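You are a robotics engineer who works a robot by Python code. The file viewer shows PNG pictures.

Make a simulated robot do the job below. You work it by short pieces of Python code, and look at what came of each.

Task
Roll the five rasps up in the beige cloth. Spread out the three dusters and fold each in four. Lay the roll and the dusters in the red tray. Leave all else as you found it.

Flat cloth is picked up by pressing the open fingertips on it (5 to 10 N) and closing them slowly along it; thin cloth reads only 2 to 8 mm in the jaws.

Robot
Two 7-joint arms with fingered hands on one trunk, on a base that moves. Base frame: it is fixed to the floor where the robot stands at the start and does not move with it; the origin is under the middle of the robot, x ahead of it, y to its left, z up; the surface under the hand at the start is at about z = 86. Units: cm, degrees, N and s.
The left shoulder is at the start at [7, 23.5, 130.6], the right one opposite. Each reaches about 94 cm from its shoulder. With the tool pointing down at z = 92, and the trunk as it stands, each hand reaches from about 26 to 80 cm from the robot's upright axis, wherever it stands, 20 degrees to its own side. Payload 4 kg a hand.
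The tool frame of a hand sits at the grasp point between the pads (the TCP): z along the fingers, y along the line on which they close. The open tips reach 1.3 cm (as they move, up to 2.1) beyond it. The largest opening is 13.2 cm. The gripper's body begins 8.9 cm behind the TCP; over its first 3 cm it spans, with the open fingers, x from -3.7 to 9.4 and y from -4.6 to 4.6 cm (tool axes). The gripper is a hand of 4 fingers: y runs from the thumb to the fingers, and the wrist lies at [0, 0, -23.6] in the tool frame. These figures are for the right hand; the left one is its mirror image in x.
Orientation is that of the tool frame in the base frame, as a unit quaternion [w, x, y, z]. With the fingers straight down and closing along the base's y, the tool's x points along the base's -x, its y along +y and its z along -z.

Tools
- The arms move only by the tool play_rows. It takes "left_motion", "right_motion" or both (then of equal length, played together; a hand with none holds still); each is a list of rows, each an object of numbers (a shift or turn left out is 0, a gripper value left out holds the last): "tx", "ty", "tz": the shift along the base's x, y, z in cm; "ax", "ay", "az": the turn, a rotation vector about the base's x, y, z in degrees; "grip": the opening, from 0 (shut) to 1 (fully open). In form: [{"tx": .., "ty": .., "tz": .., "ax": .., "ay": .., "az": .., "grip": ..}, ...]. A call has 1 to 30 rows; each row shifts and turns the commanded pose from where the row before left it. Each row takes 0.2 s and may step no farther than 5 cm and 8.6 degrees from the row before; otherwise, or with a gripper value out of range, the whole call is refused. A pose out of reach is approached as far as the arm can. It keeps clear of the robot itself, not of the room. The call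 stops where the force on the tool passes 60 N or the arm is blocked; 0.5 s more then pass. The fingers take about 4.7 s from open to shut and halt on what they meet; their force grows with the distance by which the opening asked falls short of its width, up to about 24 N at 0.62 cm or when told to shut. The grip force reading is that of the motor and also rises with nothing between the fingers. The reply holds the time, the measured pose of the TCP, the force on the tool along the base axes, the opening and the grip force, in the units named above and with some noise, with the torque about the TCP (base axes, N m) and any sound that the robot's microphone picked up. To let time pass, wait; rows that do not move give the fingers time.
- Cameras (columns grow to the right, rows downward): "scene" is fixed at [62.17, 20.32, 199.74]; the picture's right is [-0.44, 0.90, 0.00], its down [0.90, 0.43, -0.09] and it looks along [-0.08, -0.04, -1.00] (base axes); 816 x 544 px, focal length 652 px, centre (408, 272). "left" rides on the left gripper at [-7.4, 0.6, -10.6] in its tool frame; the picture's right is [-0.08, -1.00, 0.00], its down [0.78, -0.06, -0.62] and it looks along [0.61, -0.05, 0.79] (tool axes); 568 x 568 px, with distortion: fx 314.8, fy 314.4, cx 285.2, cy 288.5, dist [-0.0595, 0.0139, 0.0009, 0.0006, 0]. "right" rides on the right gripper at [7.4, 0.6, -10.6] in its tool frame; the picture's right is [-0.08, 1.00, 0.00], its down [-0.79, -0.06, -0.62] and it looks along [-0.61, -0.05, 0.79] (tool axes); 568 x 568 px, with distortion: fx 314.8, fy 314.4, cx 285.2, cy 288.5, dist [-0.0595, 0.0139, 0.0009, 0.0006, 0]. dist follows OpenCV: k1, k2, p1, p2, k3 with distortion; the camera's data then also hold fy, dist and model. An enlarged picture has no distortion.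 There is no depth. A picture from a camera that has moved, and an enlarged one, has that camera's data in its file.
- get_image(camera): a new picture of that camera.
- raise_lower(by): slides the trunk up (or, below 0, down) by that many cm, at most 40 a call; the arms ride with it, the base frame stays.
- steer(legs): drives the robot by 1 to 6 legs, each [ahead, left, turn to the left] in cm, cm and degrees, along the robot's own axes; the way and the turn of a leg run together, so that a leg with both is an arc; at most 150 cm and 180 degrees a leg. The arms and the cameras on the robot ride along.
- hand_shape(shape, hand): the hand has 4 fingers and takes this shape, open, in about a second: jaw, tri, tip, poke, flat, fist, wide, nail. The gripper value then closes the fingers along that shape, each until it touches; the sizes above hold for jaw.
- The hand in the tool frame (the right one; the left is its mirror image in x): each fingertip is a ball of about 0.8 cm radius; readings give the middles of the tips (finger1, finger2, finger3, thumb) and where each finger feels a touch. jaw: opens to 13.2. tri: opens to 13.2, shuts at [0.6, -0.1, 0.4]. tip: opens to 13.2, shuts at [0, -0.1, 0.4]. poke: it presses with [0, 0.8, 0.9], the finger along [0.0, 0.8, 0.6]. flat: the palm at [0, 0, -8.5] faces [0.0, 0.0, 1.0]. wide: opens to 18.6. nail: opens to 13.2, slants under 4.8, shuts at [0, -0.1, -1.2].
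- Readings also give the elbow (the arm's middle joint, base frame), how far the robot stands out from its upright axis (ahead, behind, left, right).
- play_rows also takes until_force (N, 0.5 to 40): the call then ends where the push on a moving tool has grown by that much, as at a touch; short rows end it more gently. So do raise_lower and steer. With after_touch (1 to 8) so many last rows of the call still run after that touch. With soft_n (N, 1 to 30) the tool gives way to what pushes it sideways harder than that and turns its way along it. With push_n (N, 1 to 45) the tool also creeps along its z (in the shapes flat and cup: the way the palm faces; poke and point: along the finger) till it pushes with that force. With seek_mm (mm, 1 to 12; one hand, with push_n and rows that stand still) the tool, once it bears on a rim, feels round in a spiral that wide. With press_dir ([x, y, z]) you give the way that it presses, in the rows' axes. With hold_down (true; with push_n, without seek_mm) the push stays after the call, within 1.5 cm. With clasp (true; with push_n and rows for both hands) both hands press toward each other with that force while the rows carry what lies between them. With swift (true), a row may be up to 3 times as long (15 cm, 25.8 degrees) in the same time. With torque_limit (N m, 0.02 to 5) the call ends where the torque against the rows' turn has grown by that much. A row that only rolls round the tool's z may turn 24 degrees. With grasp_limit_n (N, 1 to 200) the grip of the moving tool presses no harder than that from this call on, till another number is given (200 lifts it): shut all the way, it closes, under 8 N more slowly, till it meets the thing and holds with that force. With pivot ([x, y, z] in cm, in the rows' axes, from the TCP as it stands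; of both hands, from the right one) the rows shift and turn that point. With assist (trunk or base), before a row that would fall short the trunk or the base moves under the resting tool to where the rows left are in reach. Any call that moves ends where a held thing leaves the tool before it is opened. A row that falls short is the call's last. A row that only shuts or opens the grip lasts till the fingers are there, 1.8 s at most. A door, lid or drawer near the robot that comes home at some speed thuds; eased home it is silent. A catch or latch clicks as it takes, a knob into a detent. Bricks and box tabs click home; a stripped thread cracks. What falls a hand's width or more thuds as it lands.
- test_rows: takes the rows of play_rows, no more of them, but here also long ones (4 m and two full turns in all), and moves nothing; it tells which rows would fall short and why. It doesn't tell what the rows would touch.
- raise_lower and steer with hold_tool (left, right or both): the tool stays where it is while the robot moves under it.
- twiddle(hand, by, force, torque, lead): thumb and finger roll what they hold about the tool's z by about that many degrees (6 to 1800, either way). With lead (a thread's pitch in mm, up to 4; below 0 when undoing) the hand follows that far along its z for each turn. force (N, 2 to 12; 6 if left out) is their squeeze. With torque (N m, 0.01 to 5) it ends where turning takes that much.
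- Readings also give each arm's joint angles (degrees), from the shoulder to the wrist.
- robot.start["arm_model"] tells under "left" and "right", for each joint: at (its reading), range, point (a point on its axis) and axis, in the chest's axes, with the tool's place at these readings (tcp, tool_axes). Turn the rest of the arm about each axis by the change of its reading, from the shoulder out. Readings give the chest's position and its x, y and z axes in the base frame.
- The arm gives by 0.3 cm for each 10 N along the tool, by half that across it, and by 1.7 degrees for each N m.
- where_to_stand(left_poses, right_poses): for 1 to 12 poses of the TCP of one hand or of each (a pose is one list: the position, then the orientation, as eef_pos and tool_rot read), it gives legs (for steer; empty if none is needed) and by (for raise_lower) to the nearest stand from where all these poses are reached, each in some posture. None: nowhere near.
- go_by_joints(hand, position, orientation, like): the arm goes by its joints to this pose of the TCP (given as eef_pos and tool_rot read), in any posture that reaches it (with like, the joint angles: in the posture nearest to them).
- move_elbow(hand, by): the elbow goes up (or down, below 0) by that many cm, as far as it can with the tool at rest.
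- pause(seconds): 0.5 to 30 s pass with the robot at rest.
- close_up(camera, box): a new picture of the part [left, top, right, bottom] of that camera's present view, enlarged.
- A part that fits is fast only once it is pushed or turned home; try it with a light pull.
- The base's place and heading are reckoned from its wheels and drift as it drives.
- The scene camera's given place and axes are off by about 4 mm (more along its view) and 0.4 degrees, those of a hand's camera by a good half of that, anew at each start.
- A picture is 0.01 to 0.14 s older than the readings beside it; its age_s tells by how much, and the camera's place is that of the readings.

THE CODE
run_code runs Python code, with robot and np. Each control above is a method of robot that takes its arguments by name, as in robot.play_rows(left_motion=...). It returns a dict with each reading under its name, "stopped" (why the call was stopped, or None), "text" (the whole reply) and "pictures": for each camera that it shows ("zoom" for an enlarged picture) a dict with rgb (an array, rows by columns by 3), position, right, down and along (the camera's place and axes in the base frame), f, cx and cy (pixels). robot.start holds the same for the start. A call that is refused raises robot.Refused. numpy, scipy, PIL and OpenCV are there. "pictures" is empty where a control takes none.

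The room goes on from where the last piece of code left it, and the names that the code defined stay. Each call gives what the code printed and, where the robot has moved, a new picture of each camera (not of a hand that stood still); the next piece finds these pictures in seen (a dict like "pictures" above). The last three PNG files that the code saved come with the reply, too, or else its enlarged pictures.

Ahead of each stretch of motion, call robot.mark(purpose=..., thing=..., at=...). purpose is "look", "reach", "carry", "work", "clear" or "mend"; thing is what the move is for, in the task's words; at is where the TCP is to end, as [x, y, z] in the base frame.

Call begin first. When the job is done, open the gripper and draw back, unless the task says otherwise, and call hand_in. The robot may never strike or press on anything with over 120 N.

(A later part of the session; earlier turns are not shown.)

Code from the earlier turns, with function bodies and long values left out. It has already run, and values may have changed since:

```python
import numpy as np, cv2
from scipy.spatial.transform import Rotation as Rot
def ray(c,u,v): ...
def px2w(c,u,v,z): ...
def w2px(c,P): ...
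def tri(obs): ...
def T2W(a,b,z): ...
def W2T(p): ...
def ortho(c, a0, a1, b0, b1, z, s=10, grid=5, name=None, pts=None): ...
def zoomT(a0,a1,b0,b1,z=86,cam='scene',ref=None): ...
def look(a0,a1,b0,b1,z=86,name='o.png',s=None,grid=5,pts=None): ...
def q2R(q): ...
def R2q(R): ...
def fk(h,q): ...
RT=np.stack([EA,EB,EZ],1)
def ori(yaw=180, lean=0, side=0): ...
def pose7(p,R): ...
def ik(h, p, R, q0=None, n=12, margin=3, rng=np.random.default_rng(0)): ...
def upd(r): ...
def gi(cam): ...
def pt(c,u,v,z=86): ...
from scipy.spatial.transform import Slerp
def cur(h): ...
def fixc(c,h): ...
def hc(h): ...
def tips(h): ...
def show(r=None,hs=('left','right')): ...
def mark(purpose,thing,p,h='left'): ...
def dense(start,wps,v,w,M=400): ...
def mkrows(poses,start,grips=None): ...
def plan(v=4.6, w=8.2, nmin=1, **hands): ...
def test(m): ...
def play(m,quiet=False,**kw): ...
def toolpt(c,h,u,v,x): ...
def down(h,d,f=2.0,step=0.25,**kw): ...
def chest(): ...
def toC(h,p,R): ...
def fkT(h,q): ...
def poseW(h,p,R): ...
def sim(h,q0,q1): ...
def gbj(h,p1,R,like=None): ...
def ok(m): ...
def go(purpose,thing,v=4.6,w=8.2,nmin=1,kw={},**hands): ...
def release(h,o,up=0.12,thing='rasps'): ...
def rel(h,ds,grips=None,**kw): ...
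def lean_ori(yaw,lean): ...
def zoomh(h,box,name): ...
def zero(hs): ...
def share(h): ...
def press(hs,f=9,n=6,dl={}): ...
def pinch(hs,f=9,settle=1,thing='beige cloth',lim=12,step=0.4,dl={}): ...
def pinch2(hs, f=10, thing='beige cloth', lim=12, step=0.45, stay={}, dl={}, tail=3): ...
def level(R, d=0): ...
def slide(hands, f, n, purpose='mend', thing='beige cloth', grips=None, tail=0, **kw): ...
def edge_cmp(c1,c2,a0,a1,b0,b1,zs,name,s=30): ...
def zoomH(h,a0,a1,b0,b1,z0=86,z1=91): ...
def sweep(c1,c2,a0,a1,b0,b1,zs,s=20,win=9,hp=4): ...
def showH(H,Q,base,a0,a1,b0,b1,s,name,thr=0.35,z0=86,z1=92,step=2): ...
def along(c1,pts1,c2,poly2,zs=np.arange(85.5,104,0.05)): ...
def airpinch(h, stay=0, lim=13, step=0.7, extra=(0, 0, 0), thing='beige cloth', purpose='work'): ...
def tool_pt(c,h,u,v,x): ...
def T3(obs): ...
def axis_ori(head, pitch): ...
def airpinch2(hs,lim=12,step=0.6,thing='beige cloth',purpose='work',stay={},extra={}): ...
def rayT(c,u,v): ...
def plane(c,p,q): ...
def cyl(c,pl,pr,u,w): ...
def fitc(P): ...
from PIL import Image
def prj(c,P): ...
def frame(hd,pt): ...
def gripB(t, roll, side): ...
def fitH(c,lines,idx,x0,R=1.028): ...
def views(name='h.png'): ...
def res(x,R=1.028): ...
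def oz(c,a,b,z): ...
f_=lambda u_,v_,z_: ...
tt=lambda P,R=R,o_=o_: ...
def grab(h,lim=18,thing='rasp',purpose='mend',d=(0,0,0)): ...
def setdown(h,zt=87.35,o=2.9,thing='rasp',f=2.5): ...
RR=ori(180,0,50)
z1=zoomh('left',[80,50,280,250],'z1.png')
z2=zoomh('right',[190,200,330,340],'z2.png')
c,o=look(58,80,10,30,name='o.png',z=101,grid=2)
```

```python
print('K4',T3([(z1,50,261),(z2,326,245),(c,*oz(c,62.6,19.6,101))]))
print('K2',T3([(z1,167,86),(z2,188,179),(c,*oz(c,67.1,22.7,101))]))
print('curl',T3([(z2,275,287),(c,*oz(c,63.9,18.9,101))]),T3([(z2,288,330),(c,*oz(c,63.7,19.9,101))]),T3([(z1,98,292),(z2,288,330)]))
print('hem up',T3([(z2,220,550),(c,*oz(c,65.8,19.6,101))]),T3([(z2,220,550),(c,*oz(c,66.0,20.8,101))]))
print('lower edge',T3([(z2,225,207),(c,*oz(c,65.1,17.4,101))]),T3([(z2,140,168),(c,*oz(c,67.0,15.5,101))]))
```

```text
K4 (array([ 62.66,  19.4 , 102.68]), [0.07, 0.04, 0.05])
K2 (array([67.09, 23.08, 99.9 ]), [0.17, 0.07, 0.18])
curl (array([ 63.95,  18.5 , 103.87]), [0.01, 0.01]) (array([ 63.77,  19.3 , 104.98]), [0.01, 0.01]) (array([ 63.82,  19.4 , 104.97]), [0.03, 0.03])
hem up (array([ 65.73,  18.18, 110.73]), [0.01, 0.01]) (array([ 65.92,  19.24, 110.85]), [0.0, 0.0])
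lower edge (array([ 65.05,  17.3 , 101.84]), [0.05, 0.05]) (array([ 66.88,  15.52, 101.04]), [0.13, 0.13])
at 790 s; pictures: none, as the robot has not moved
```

```python
def zy(z,y):
    z=np.array(z,float);z/=np.linalg.norm(z);y=np.array(y,float);y-=z*(y@z);y/=np.linalg.norm(y);return np.stack([np.cross(y,z),y,z],1)
RL=Rot.from_rotvec([0,0,np.radians(75)]).as_matrix()@ori(180,12,-8)
RR=zy((0.45,0.75,-0.48),(-0.85,0.5,0))
r=go('mend','beige cloth',v=3.0,w=6.0,left=[((68.0,21.5,124.0),RL,None)],right=[((63.5,6.0,107.5),RR,5.0)])
r=upd(robot.pause(seconds=1.5))
l_,r_=views()
c,o=look(58,80,6,30,name='o.png',z=103,grid=2)
z2=zoomh('right',[170,120,410,360],'z2.png')
```

```text
t 794.3 stopped None chest [ 13.05  10.81 130.68]
  left T [ 67.96  21.59 124.  ] y [-0.24 -0.95 -0.21] z [ 0.19  0.16 -0.97] F [ 0.   -0.41 -0.3 ] open 0.0 gf 16.1 q [ 144.   13. -124.   97.  -74.   36.   58.]
  right T [ 63.48   5.93 107.51] y [-0.86  0.51  0.  ] z [ 0.45  0.75 -0.49] F [ 0.25 -0.68  0.7 ] open 4.98 gf 0.1 q [  89.   61. -106.  132.  -15.  -14.   -5.]
  >> left joints allow a turn about the tool's z of: [240.0, -110.0] | right joints allow a turn about the tool's z of: [180.0, -170.0]
at 796 s; pictures: scene, right, left, h.png, o.png, z2.png
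```

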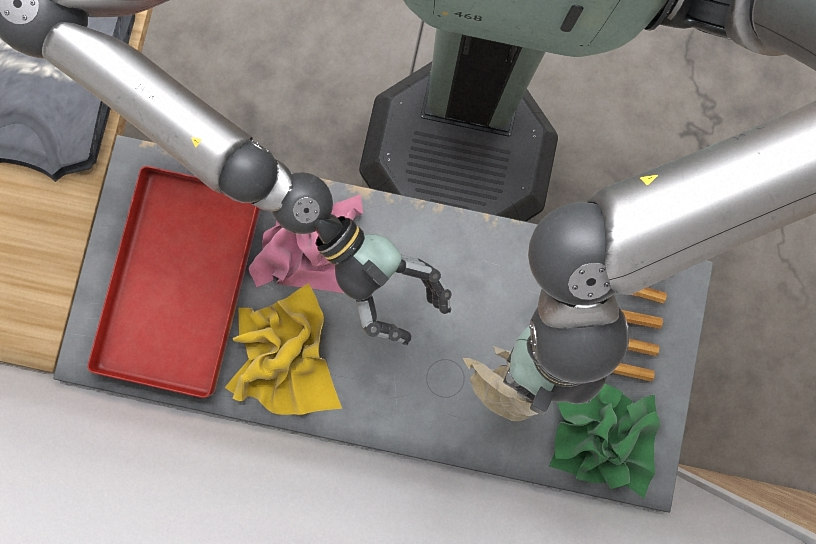

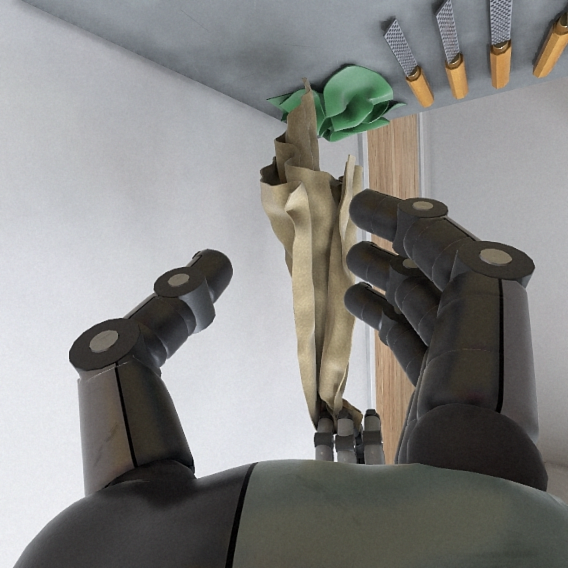

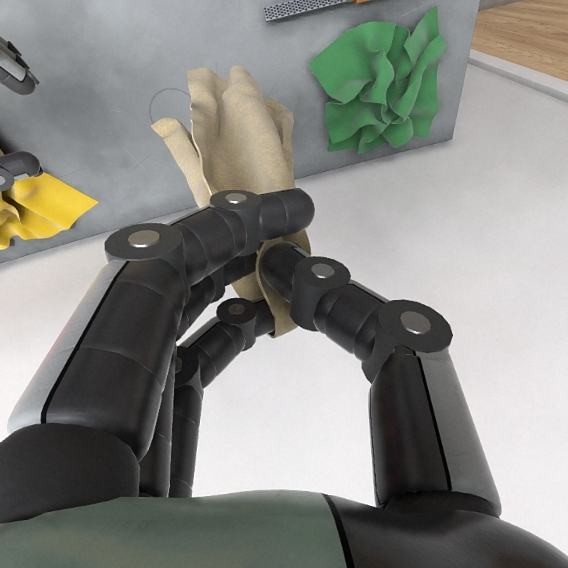

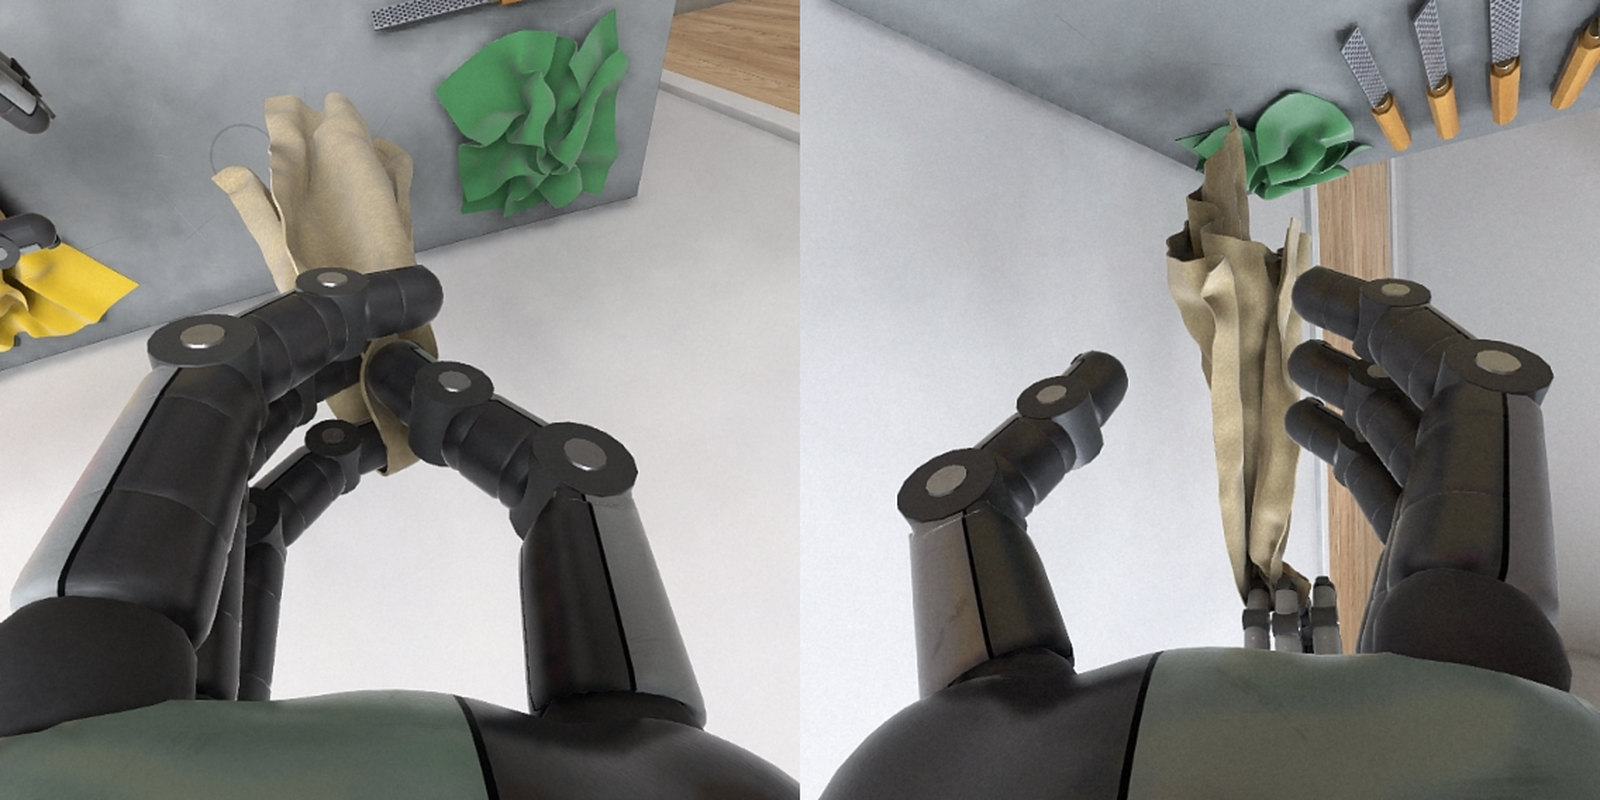

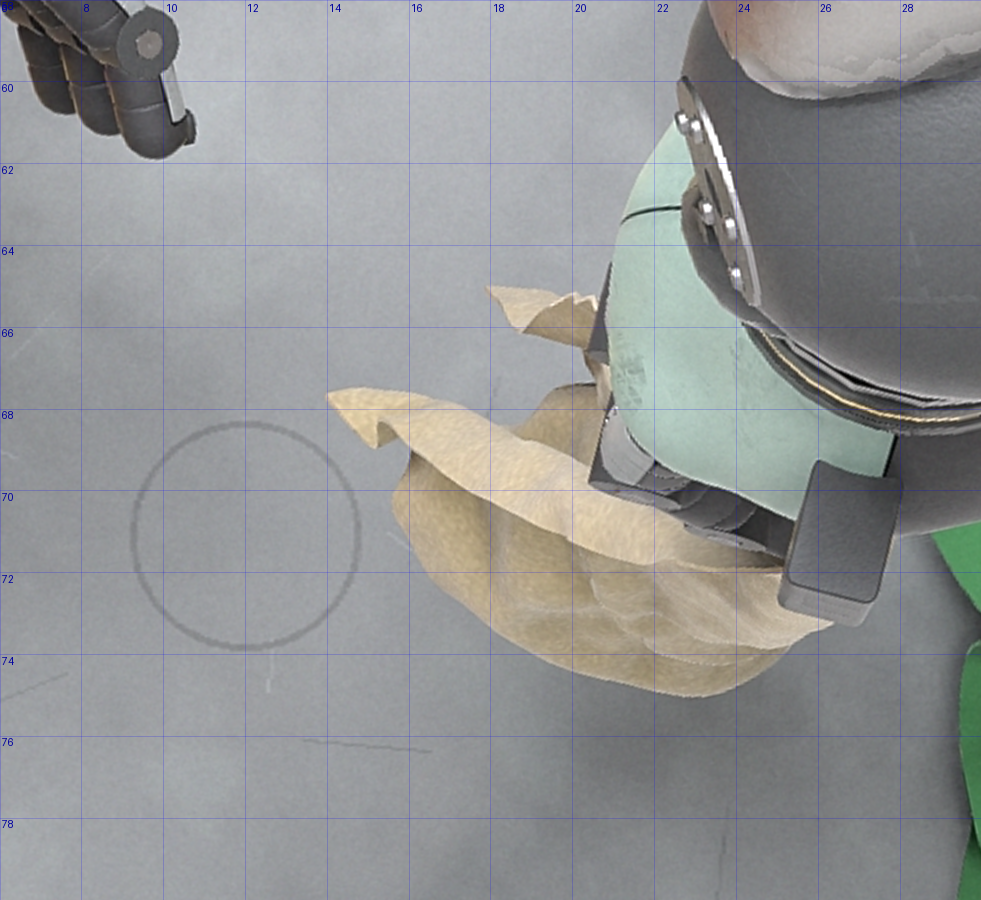

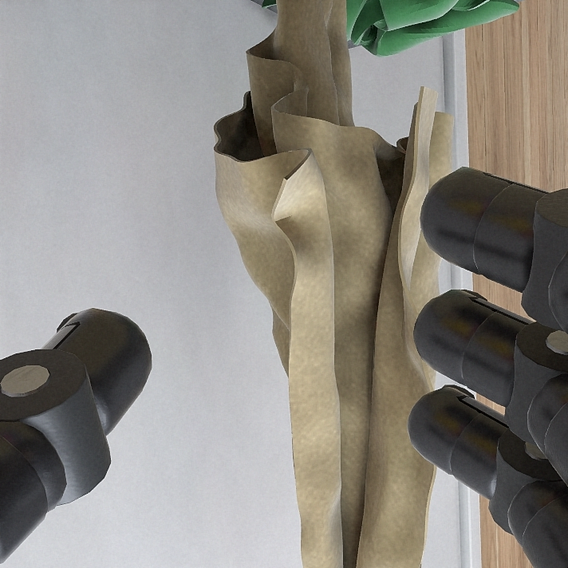

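```python
z1=zoomh('left',[120,50,320,250],'z1.png')
print('K4',T3([(z2,284,179),(c,*oz(c,67.7,14.0,103)),(l_,150,126)]))
print('curl',T3([(z2,273,215),(c,*oz(c,68.9,15.1,103))]),T3([(z2,295,255),(c,*oz(c,68.35,15.3,103))]))
print('edge',T3([(z2,289,350),(c,*oz(c,69.4,16.6,103))]),T3([(z2,295,480),(c,*oz(c,70.4,18.2,103))]))
print('crease',T3([(z2,311,150),(c,*oz(c,67.5,15.6,103))]),T3([(z2,333,255),(c,*oz(c,68.2,17.3,103))]))
print('K2',T3([(z2,422,87),(c,*oz(c,65.0,17.9,103))]),T3([(z2,404,290),(c,*oz(c,66.1,18.8,103))]))
print(tips('right'))
```

```text
K4 (array([ 67.67,  13.84, 103.13]), [0.25, 0.15, 0.25])
curl (array([ 68.97,  14.92, 104.03]), [0.13, 0.13]) (array([ 68.35,  15.01, 105.32]), [0.09, 0.09])
edge (array([ 69.29,  15.88, 108.4 ]), [0.14, 0.14]) (array([ 69.96,  16.75, 113.22]), [0.13, 0.13])
crease (array([ 67.72,  15.57, 102.18]), [0.23, 0.23]) (array([ 68.15,  16.99, 105.35]), [0.02, 0.02])
K2 (array([ 65.14,  18.18, 100.39]), [0.16, 0.16]) (array([ 66.14,  18.25, 106.67]), [0.08, 0.08])
[[ 60.4    7.05 105.24]
 [ 60.88   8.02 107.33]
 [ 61.41   8.96 109.33]
 [ 66.52   4.37 107.36]]
at 796 s; pictures: z1.png
```

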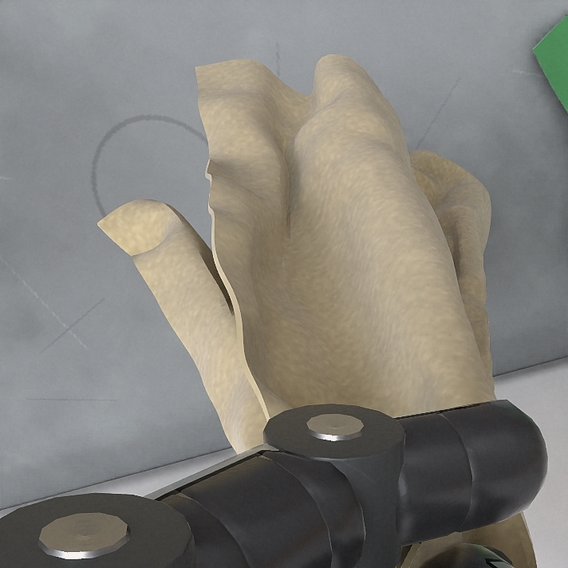

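```python
r=go('mend','beige cloth',v=2.5,right=[((67.2,12.1,107.7),RR,4.0),((69.43,15.87,105.25),RR,4.0)])
print(tips('right'))
l_,r_=views()
z2=zoomh('right',[170,120,410,360],'z2.png')
c,o=look(58,80,6,30,name='o.png',z=105,grid=2)
```

```text
t 798.6 stopped None chest [ 13.08  10.88 130.71]
  right T [ 69.45  15.88 105.24] y [-0.86  0.51 -0.01] z [ 0.45  0.75 -0.48] F [-0.11 -0.9   0.8 ] open 3.94 gf 0.2 q [  86.   40. -105.  116.  -12.  -19.   -2.]
  >> right joints allow a turn about the tool's z of: [190.0, -180.0]
[[ 66.71  16.71 103.  ]
 [ 67.28  17.82 104.95]
 [ 67.83  18.67 106.96]
 [ 72.12  14.68 105.04]]
at 799 s; pictures: scene, right, h.png, z2.png, o.png
```

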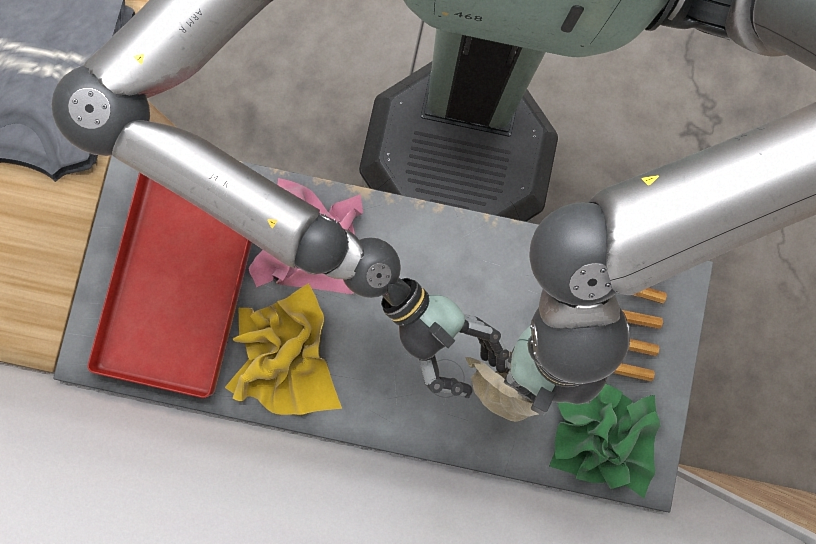

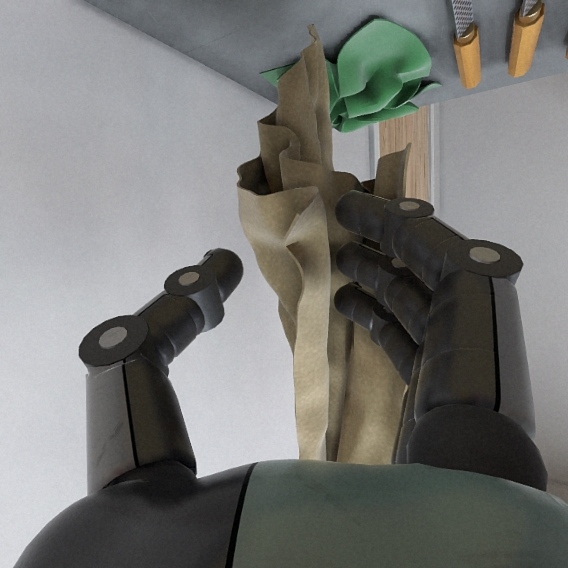

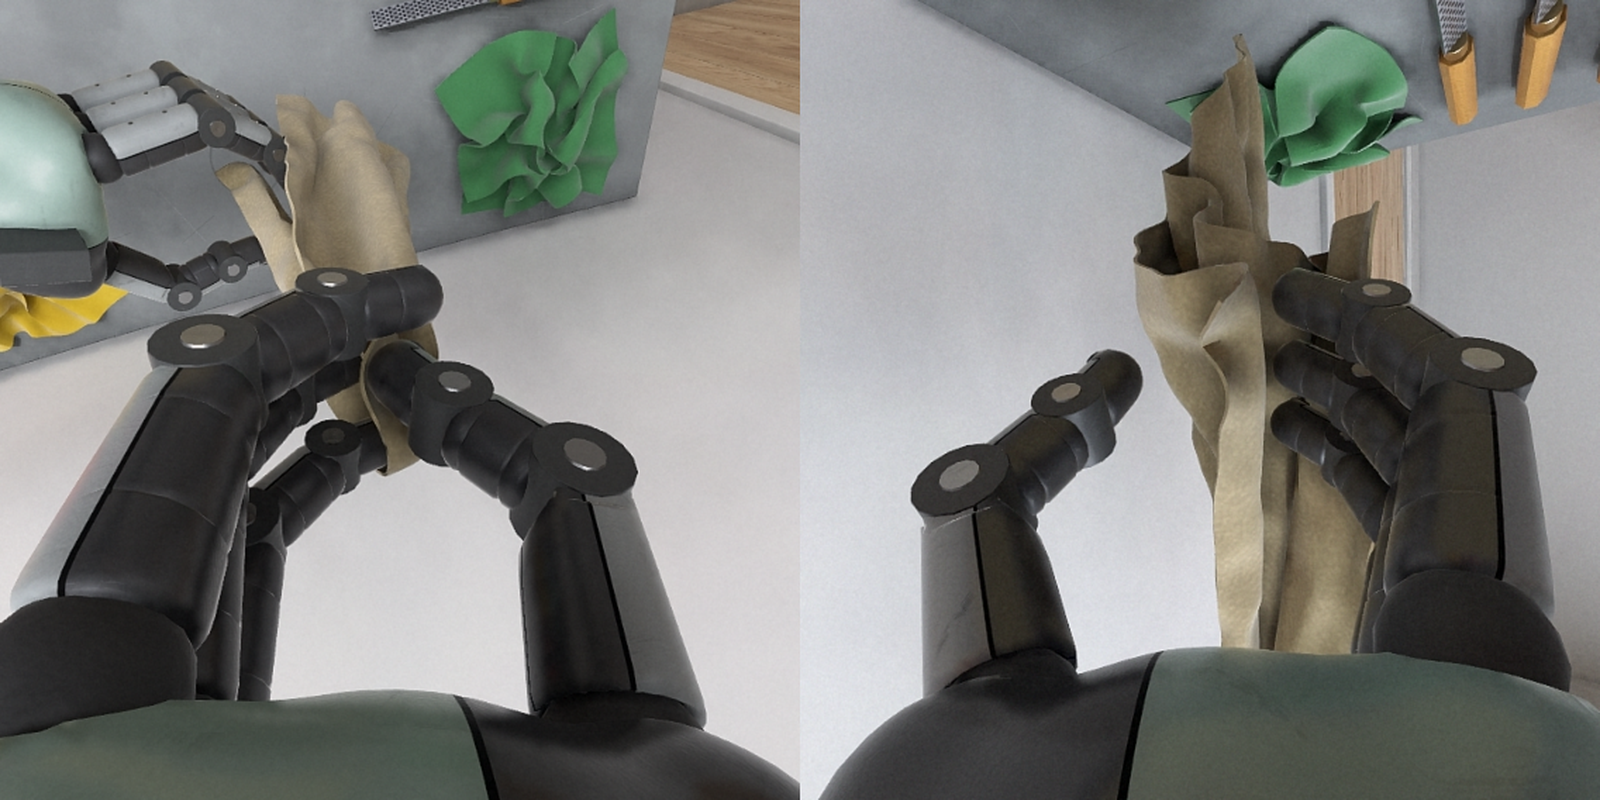

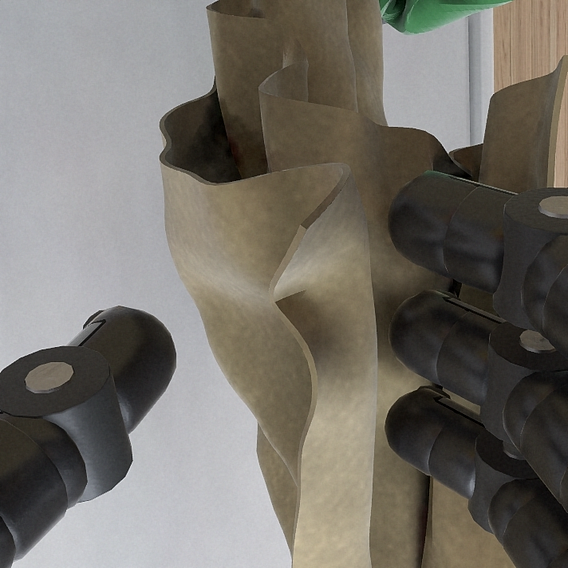

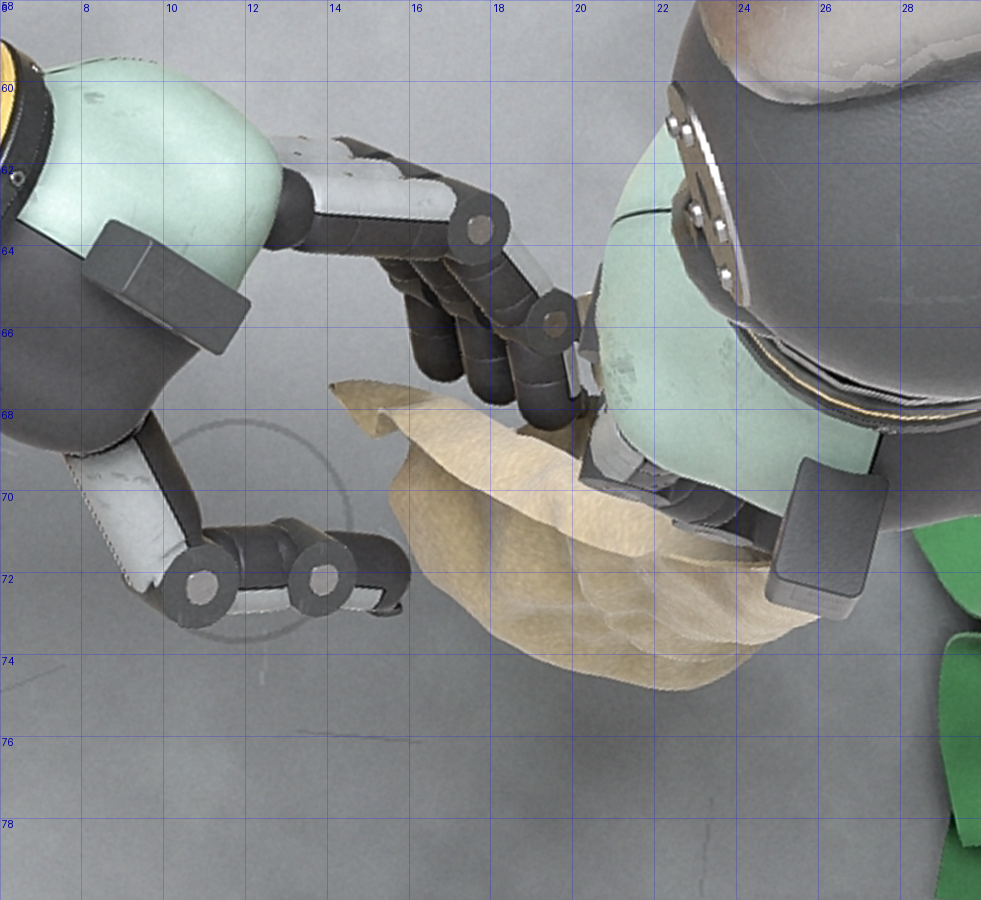

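```python
r=airpinch('right',stay=-0.6,lim=18,step=0.6,extra=tuple(RR[:,2]*0.7+np.array([0,0,0.25])),purpose='mend')
l_,r_=views()
z2=zoomh('right',[170,120,410,360],'z2.png')
c,o=look(58,80,6,30,name='o.png',z=105,grid=2)
```

```text
t 800.8 stopped None chest [ 13.07  10.88 130.71]
  right T [ 68.8   16.92 105.13] y [-0.86  0.51 -0.01] z [ 0.45  0.75 -0.48] F [-0.36 -0.63  0.5 ] open 0.0 gf 0.1 q [  86.   39. -105.  116.  -12.  -21.   -2.]
  >> left_mean force: [0.03, -0.31, -0.32] | right_mean force: [-0.09, -0.89, 0.62] | right joints allow a turn about the tool's z of: [190.0, -190.0]
[[2.26, 0.49, 0.5], [-0.07, 0.62, 0.7], [-2.3, 0.17, 0.6], [0.02, -1.09, 0.51]]
at 802 s; pictures: scene, right, h.png, z2.png, o.png
```

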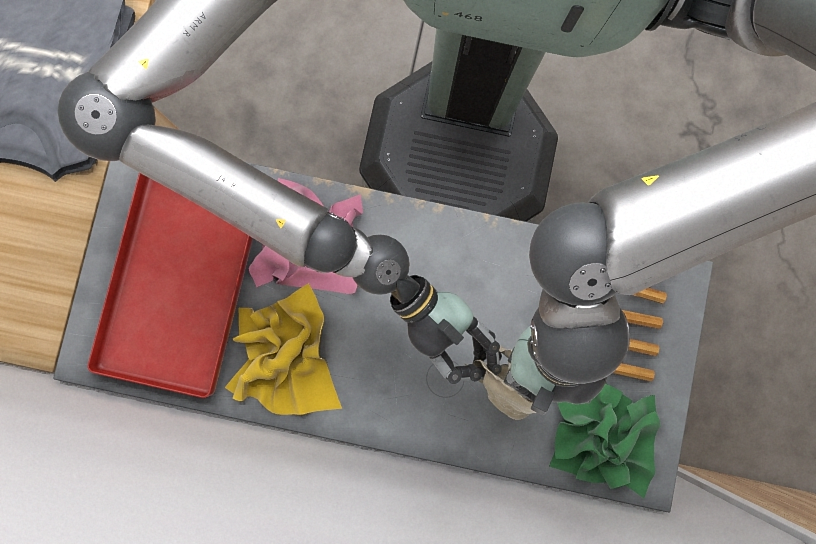

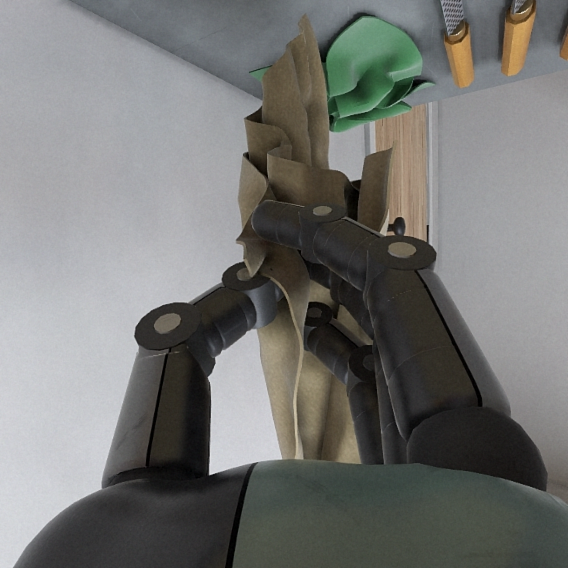

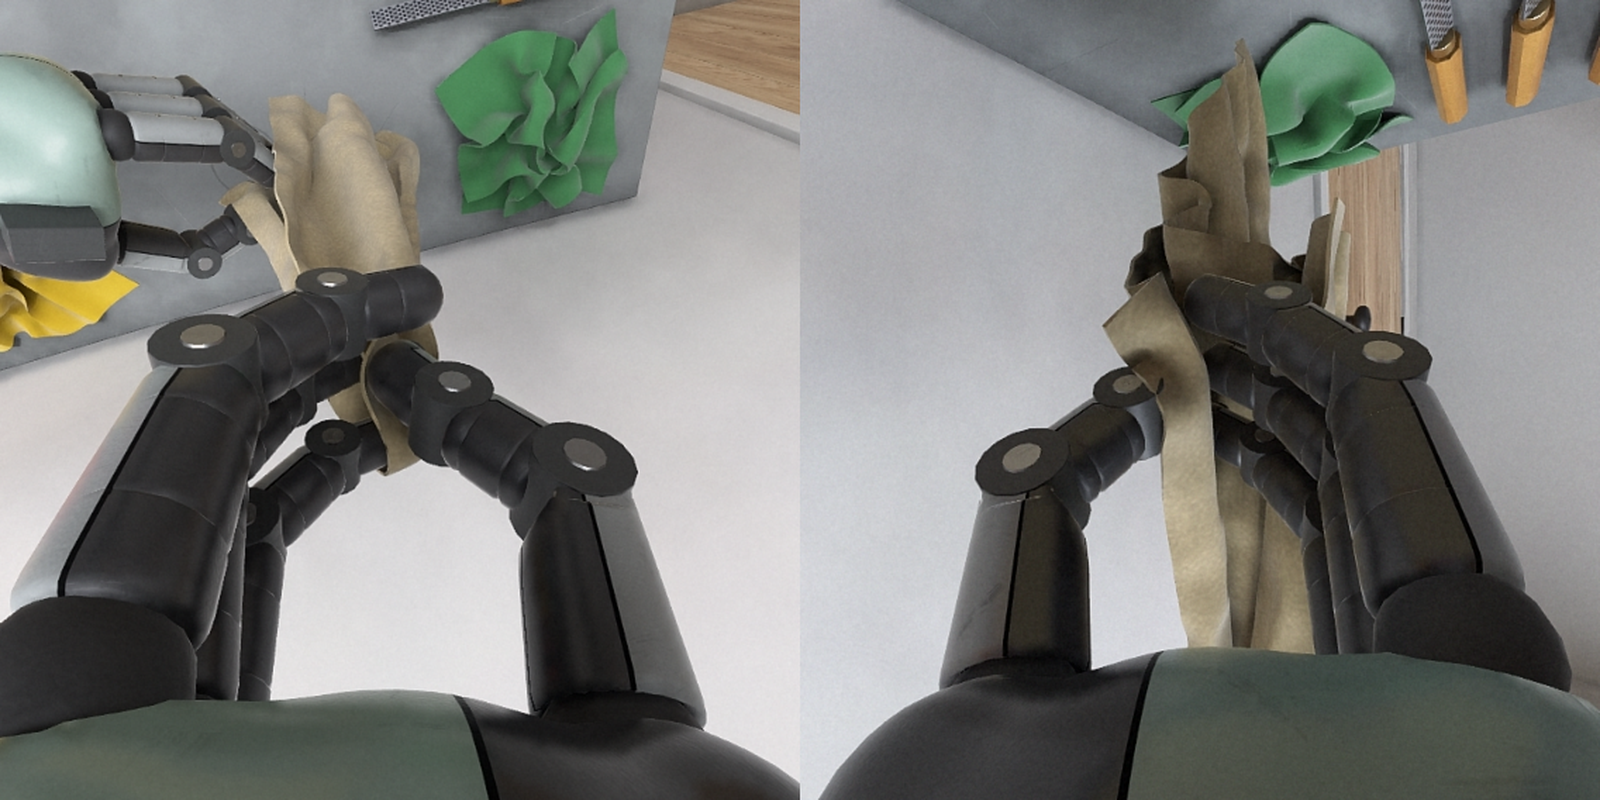

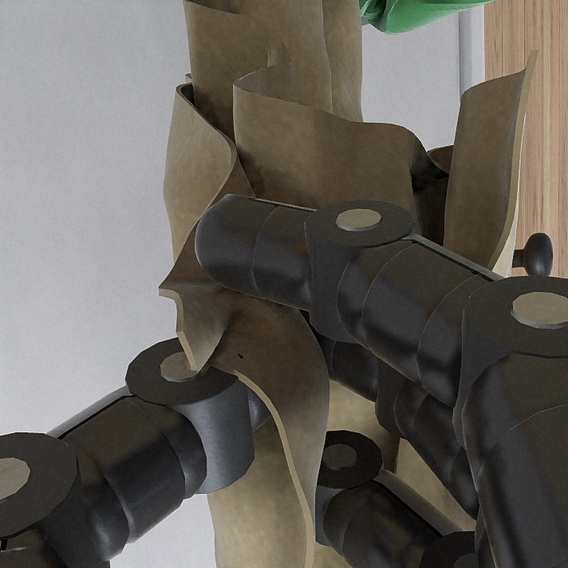

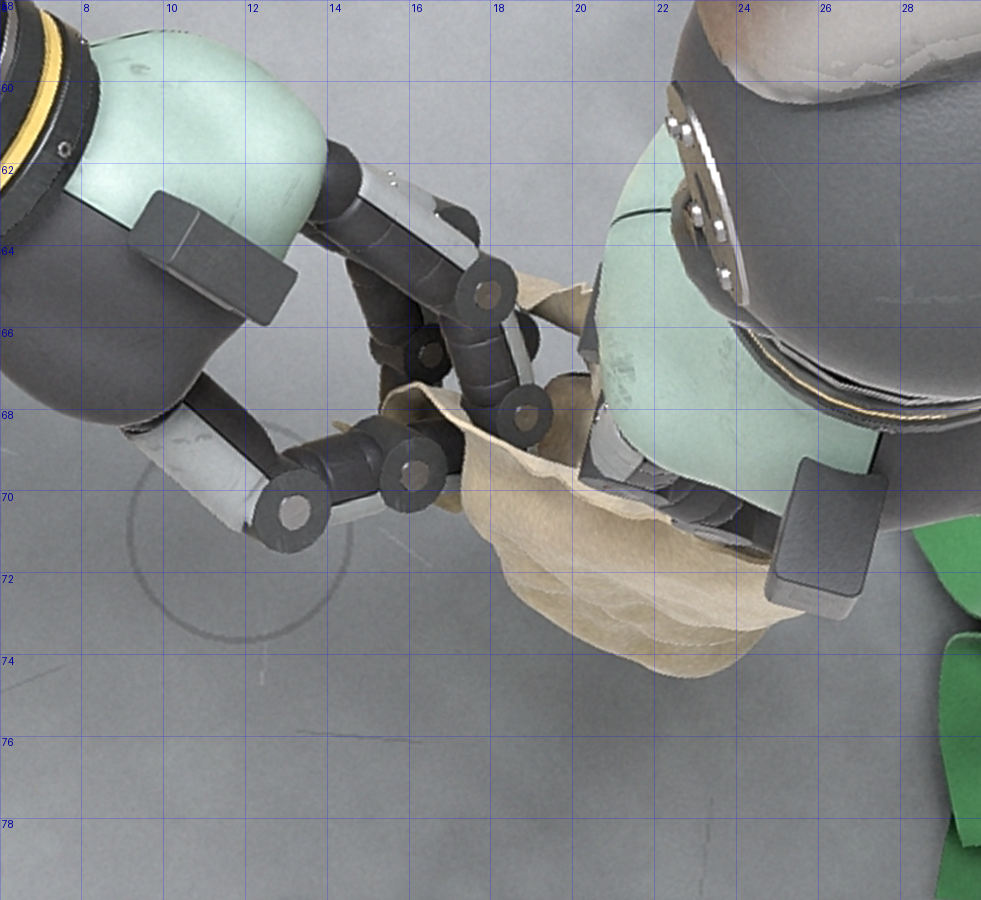

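```python
RRe=ori(180,15,8);RLe=ori(180,15,-8)
def sl(R0,R1,t): return Slerp([0,1],Rot.from_matrix([R0,R1]))(t).as_matrix()
R0=cur('right')[1];L0=cur('left')[1]
r=go('mend','beige cloth',v=2.5,w=6.0,right=[((68.6,9.0,110.3),sl(R0,RRe,0.35),None),((68.2,4.2,117.5),sl(R0,RRe,0.7),None),((68.0,2.9,124.0),RRe,None)],
     left=[((68.0,21.6,124.0),sl(L0,RLe,0.35),None),((68.0,21.6,124.0),sl(L0,RLe,0.7),None),((68.0,21.6,124.0),RLe,None)])
r=upd(robot.pause(seconds=1.0))
l_,r_=views()
c,o=look(55,84,-8,30,name='o.png',z=105)
```

```text
t 807.1 stopped None chest [ 13.04  10.92 130.67]
  right T [ 67.93   2.95 124.03] y [-0.97  0.03 -0.25] z [ 0.26  0.14 -0.96] F [-0.41 -0.    0.5 ] open 0.0 gf 18.2 q [ 136.   24. -109.  102.  -70.   27.   -9.]
  left T [ 67.94  21.55 124.04] y [-0.97 -0.02 -0.26] z [ 0.26 -0.14 -0.96] F [-0.07 -0.29 -0.2 ] open 0.0 gf 15.8 q [ 145.   29. -123.  108.  -60.   31.  -11.]
  >> left joints allow a turn about the tool's z of: [170.0, -190.0] | right joints allow a turn about the tool's z of: [180.0, -180.0]
at 808 s; pictures: scene, right, left, h.png, o.png
```

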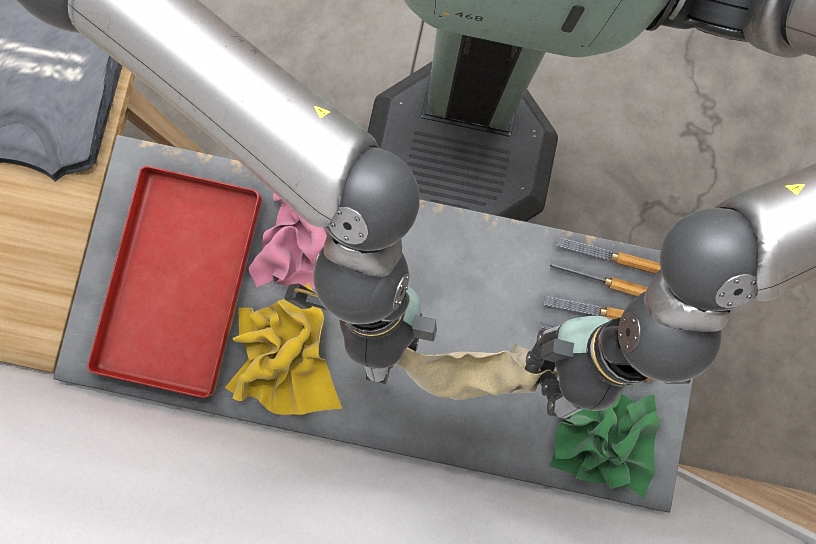

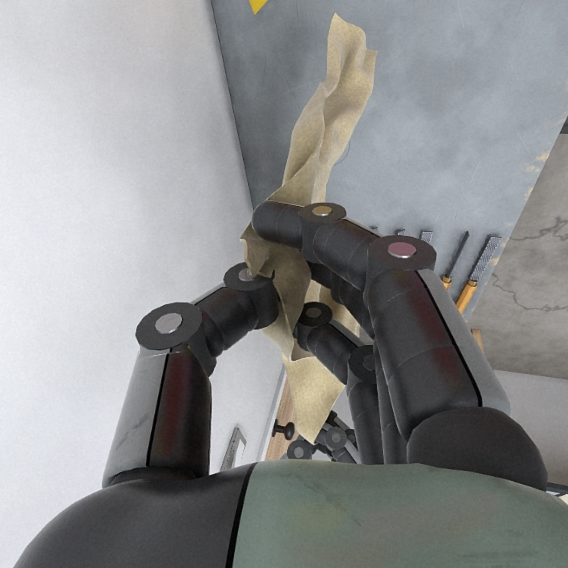

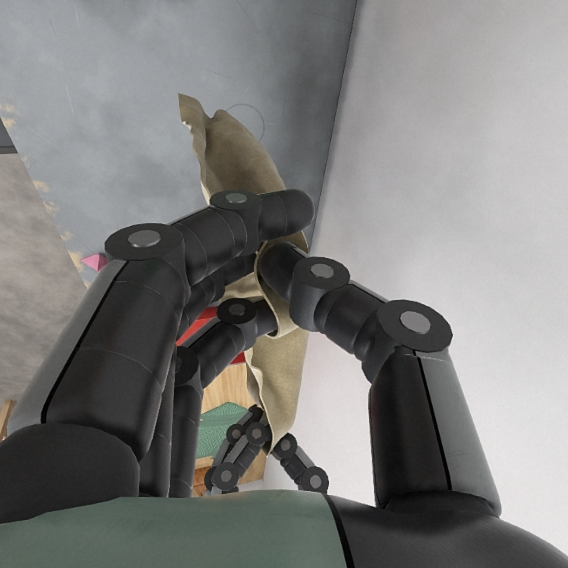

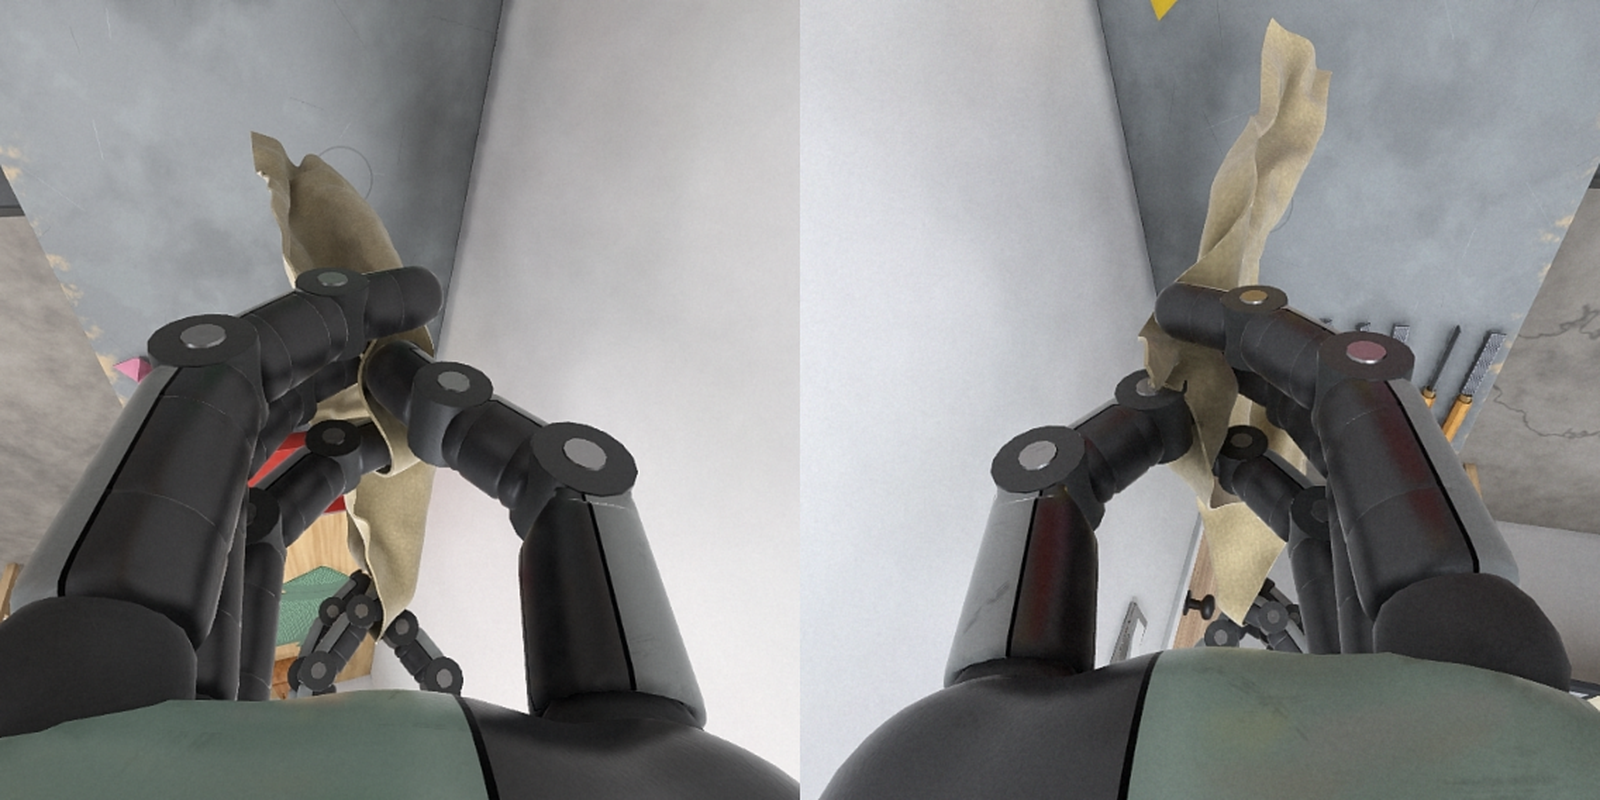

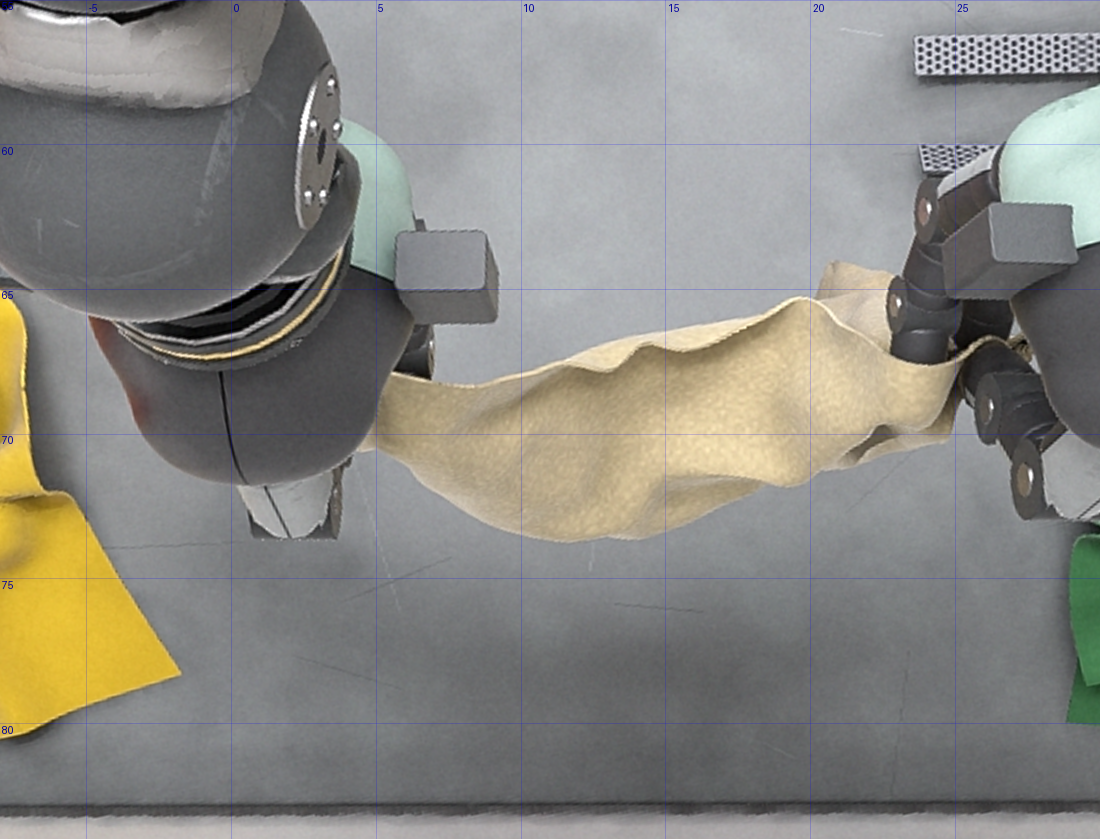

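```python
print('K2',T3([(l_,179,94),(c,*oz(c,64.1,20.9,105))]))
o_,d_=ray(r_,335,13);o_=W2T(o_);d_=RT.T@d_;print([np.round(o_+d_*(z-o_[2])/d_[2],1) for z in (88,90,92,94)])
z2=zoomh('right',[240,0,440,200],'z2.png')
z1=zoomh('left',[140,60,320,240],'z1.png')
for a0,ln in [(46,-20),(47,-10),(48,0)]:
    wl=[((a0+6,21.6,124.0),ori(180,ln+8,-8),None),((a0,21.6,119.0),ori(180,ln,-8),None),((a0+9,21.6,111.0),ori(180,ln/2,-8),None),((66,21.6,100.5),ori(180,0,-8),None),((77,21.6,89.5),ori(180,0,-8),None)]
    wr=[((p[0],2.6,p[2]),Rot.from_rotvec([np.radians(16),0,0]).as_matrix()@R,g) for p,R,g in wl]
    print(a0,ln,ok(plan(v=3.0,left=wl,right=wr)))
```

```text
K2 (array([ 64.08,  21.7 , 100.2 ]), [0.03, 0.03])
[array([70.8, -2.5, 88. ]), array([70.5, -2.6, 90. ]), array([70.3, -2.8, 92. ]), array([70. , -2.9, 94. ])]
46 -20 True
47 -10 True
48 0 True
at 808 s; pictures: scene, z2.png, z1.png
```

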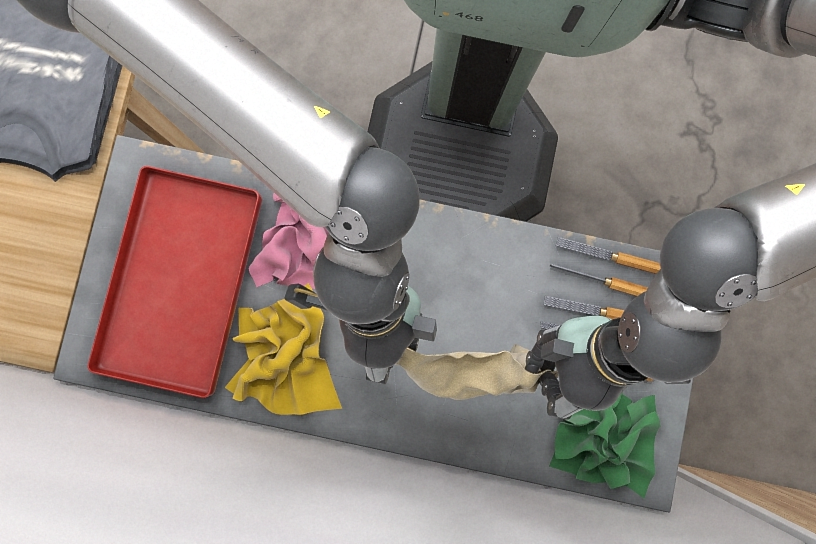

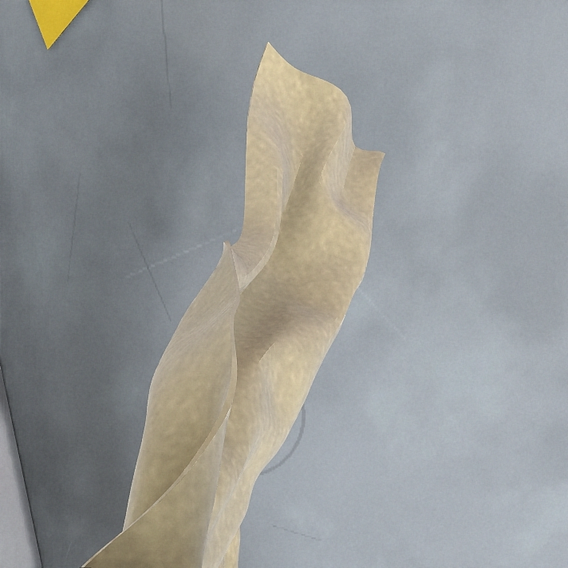

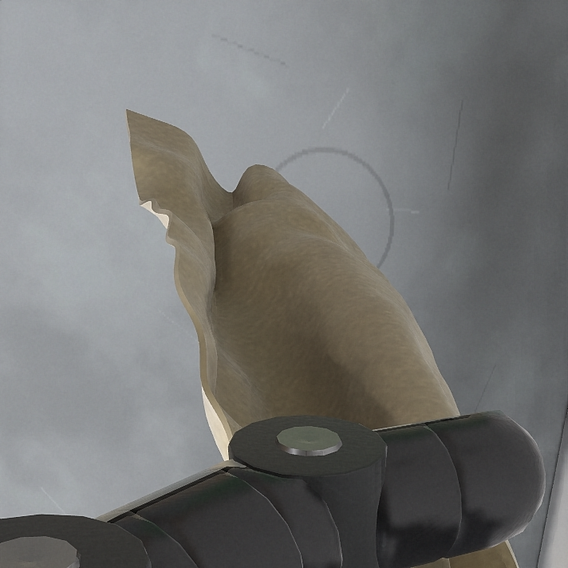

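```python
wl=[((53,22.3,124.0),ori(180,-5,-8),None),((45.5,22.3,120.5),ori(180,-15,-8),None),((46.5,22.3,117.5),ori(180,-15,-8),None),((54,22.3,110.5),ori(180,-10,-8),None),((65,22.3,100.0),ori(180,-5,-8),None),((75.5,22.3,90.0),ori(180,-5,-8),None)]
wr=[((p[0]+k,3.4,p[2]),Rot.from_rotvec([np.radians(16),0,0]).as_matrix()@R,g) for (p,R,g),k in zip(wl,(0,0,0,0.5,1.0,1.5))]
r=go('mend','beige cloth',v=3.0,left=wl,right=wr)
c,o=look(42,87,-10,34,name='o.png')
l_,r_=views()
```

```text
t 813.9 stopped None chest [ 13.25  10.96 130.71]
  left T [75.47 22.34 90.02] y [-1.    0.01  0.09] z [-0.09 -0.14 -0.99] F [-0.17  0.14 -0.7 ] open 0.0 gf 15.9 q [  97.   15. -127.   67.  -56.   28.  -34.]
  right T [76.98  3.45 89.95] y [-1.   -0.02  0.08] z [-0.09  0.13 -0.99] F [-0.8  -0.32  1.5 ] open 0.0 gf 18.3 q [  96.    4. -128.   56.  -56.   33.  -32.]
  >> left joints allow a turn about the tool's z of: [150.0, -220.0] | right joints allow a turn about the tool's z of: [230.0, -150.0]
at 814 s; pictures: scene, right, left, o.png, h.png
```

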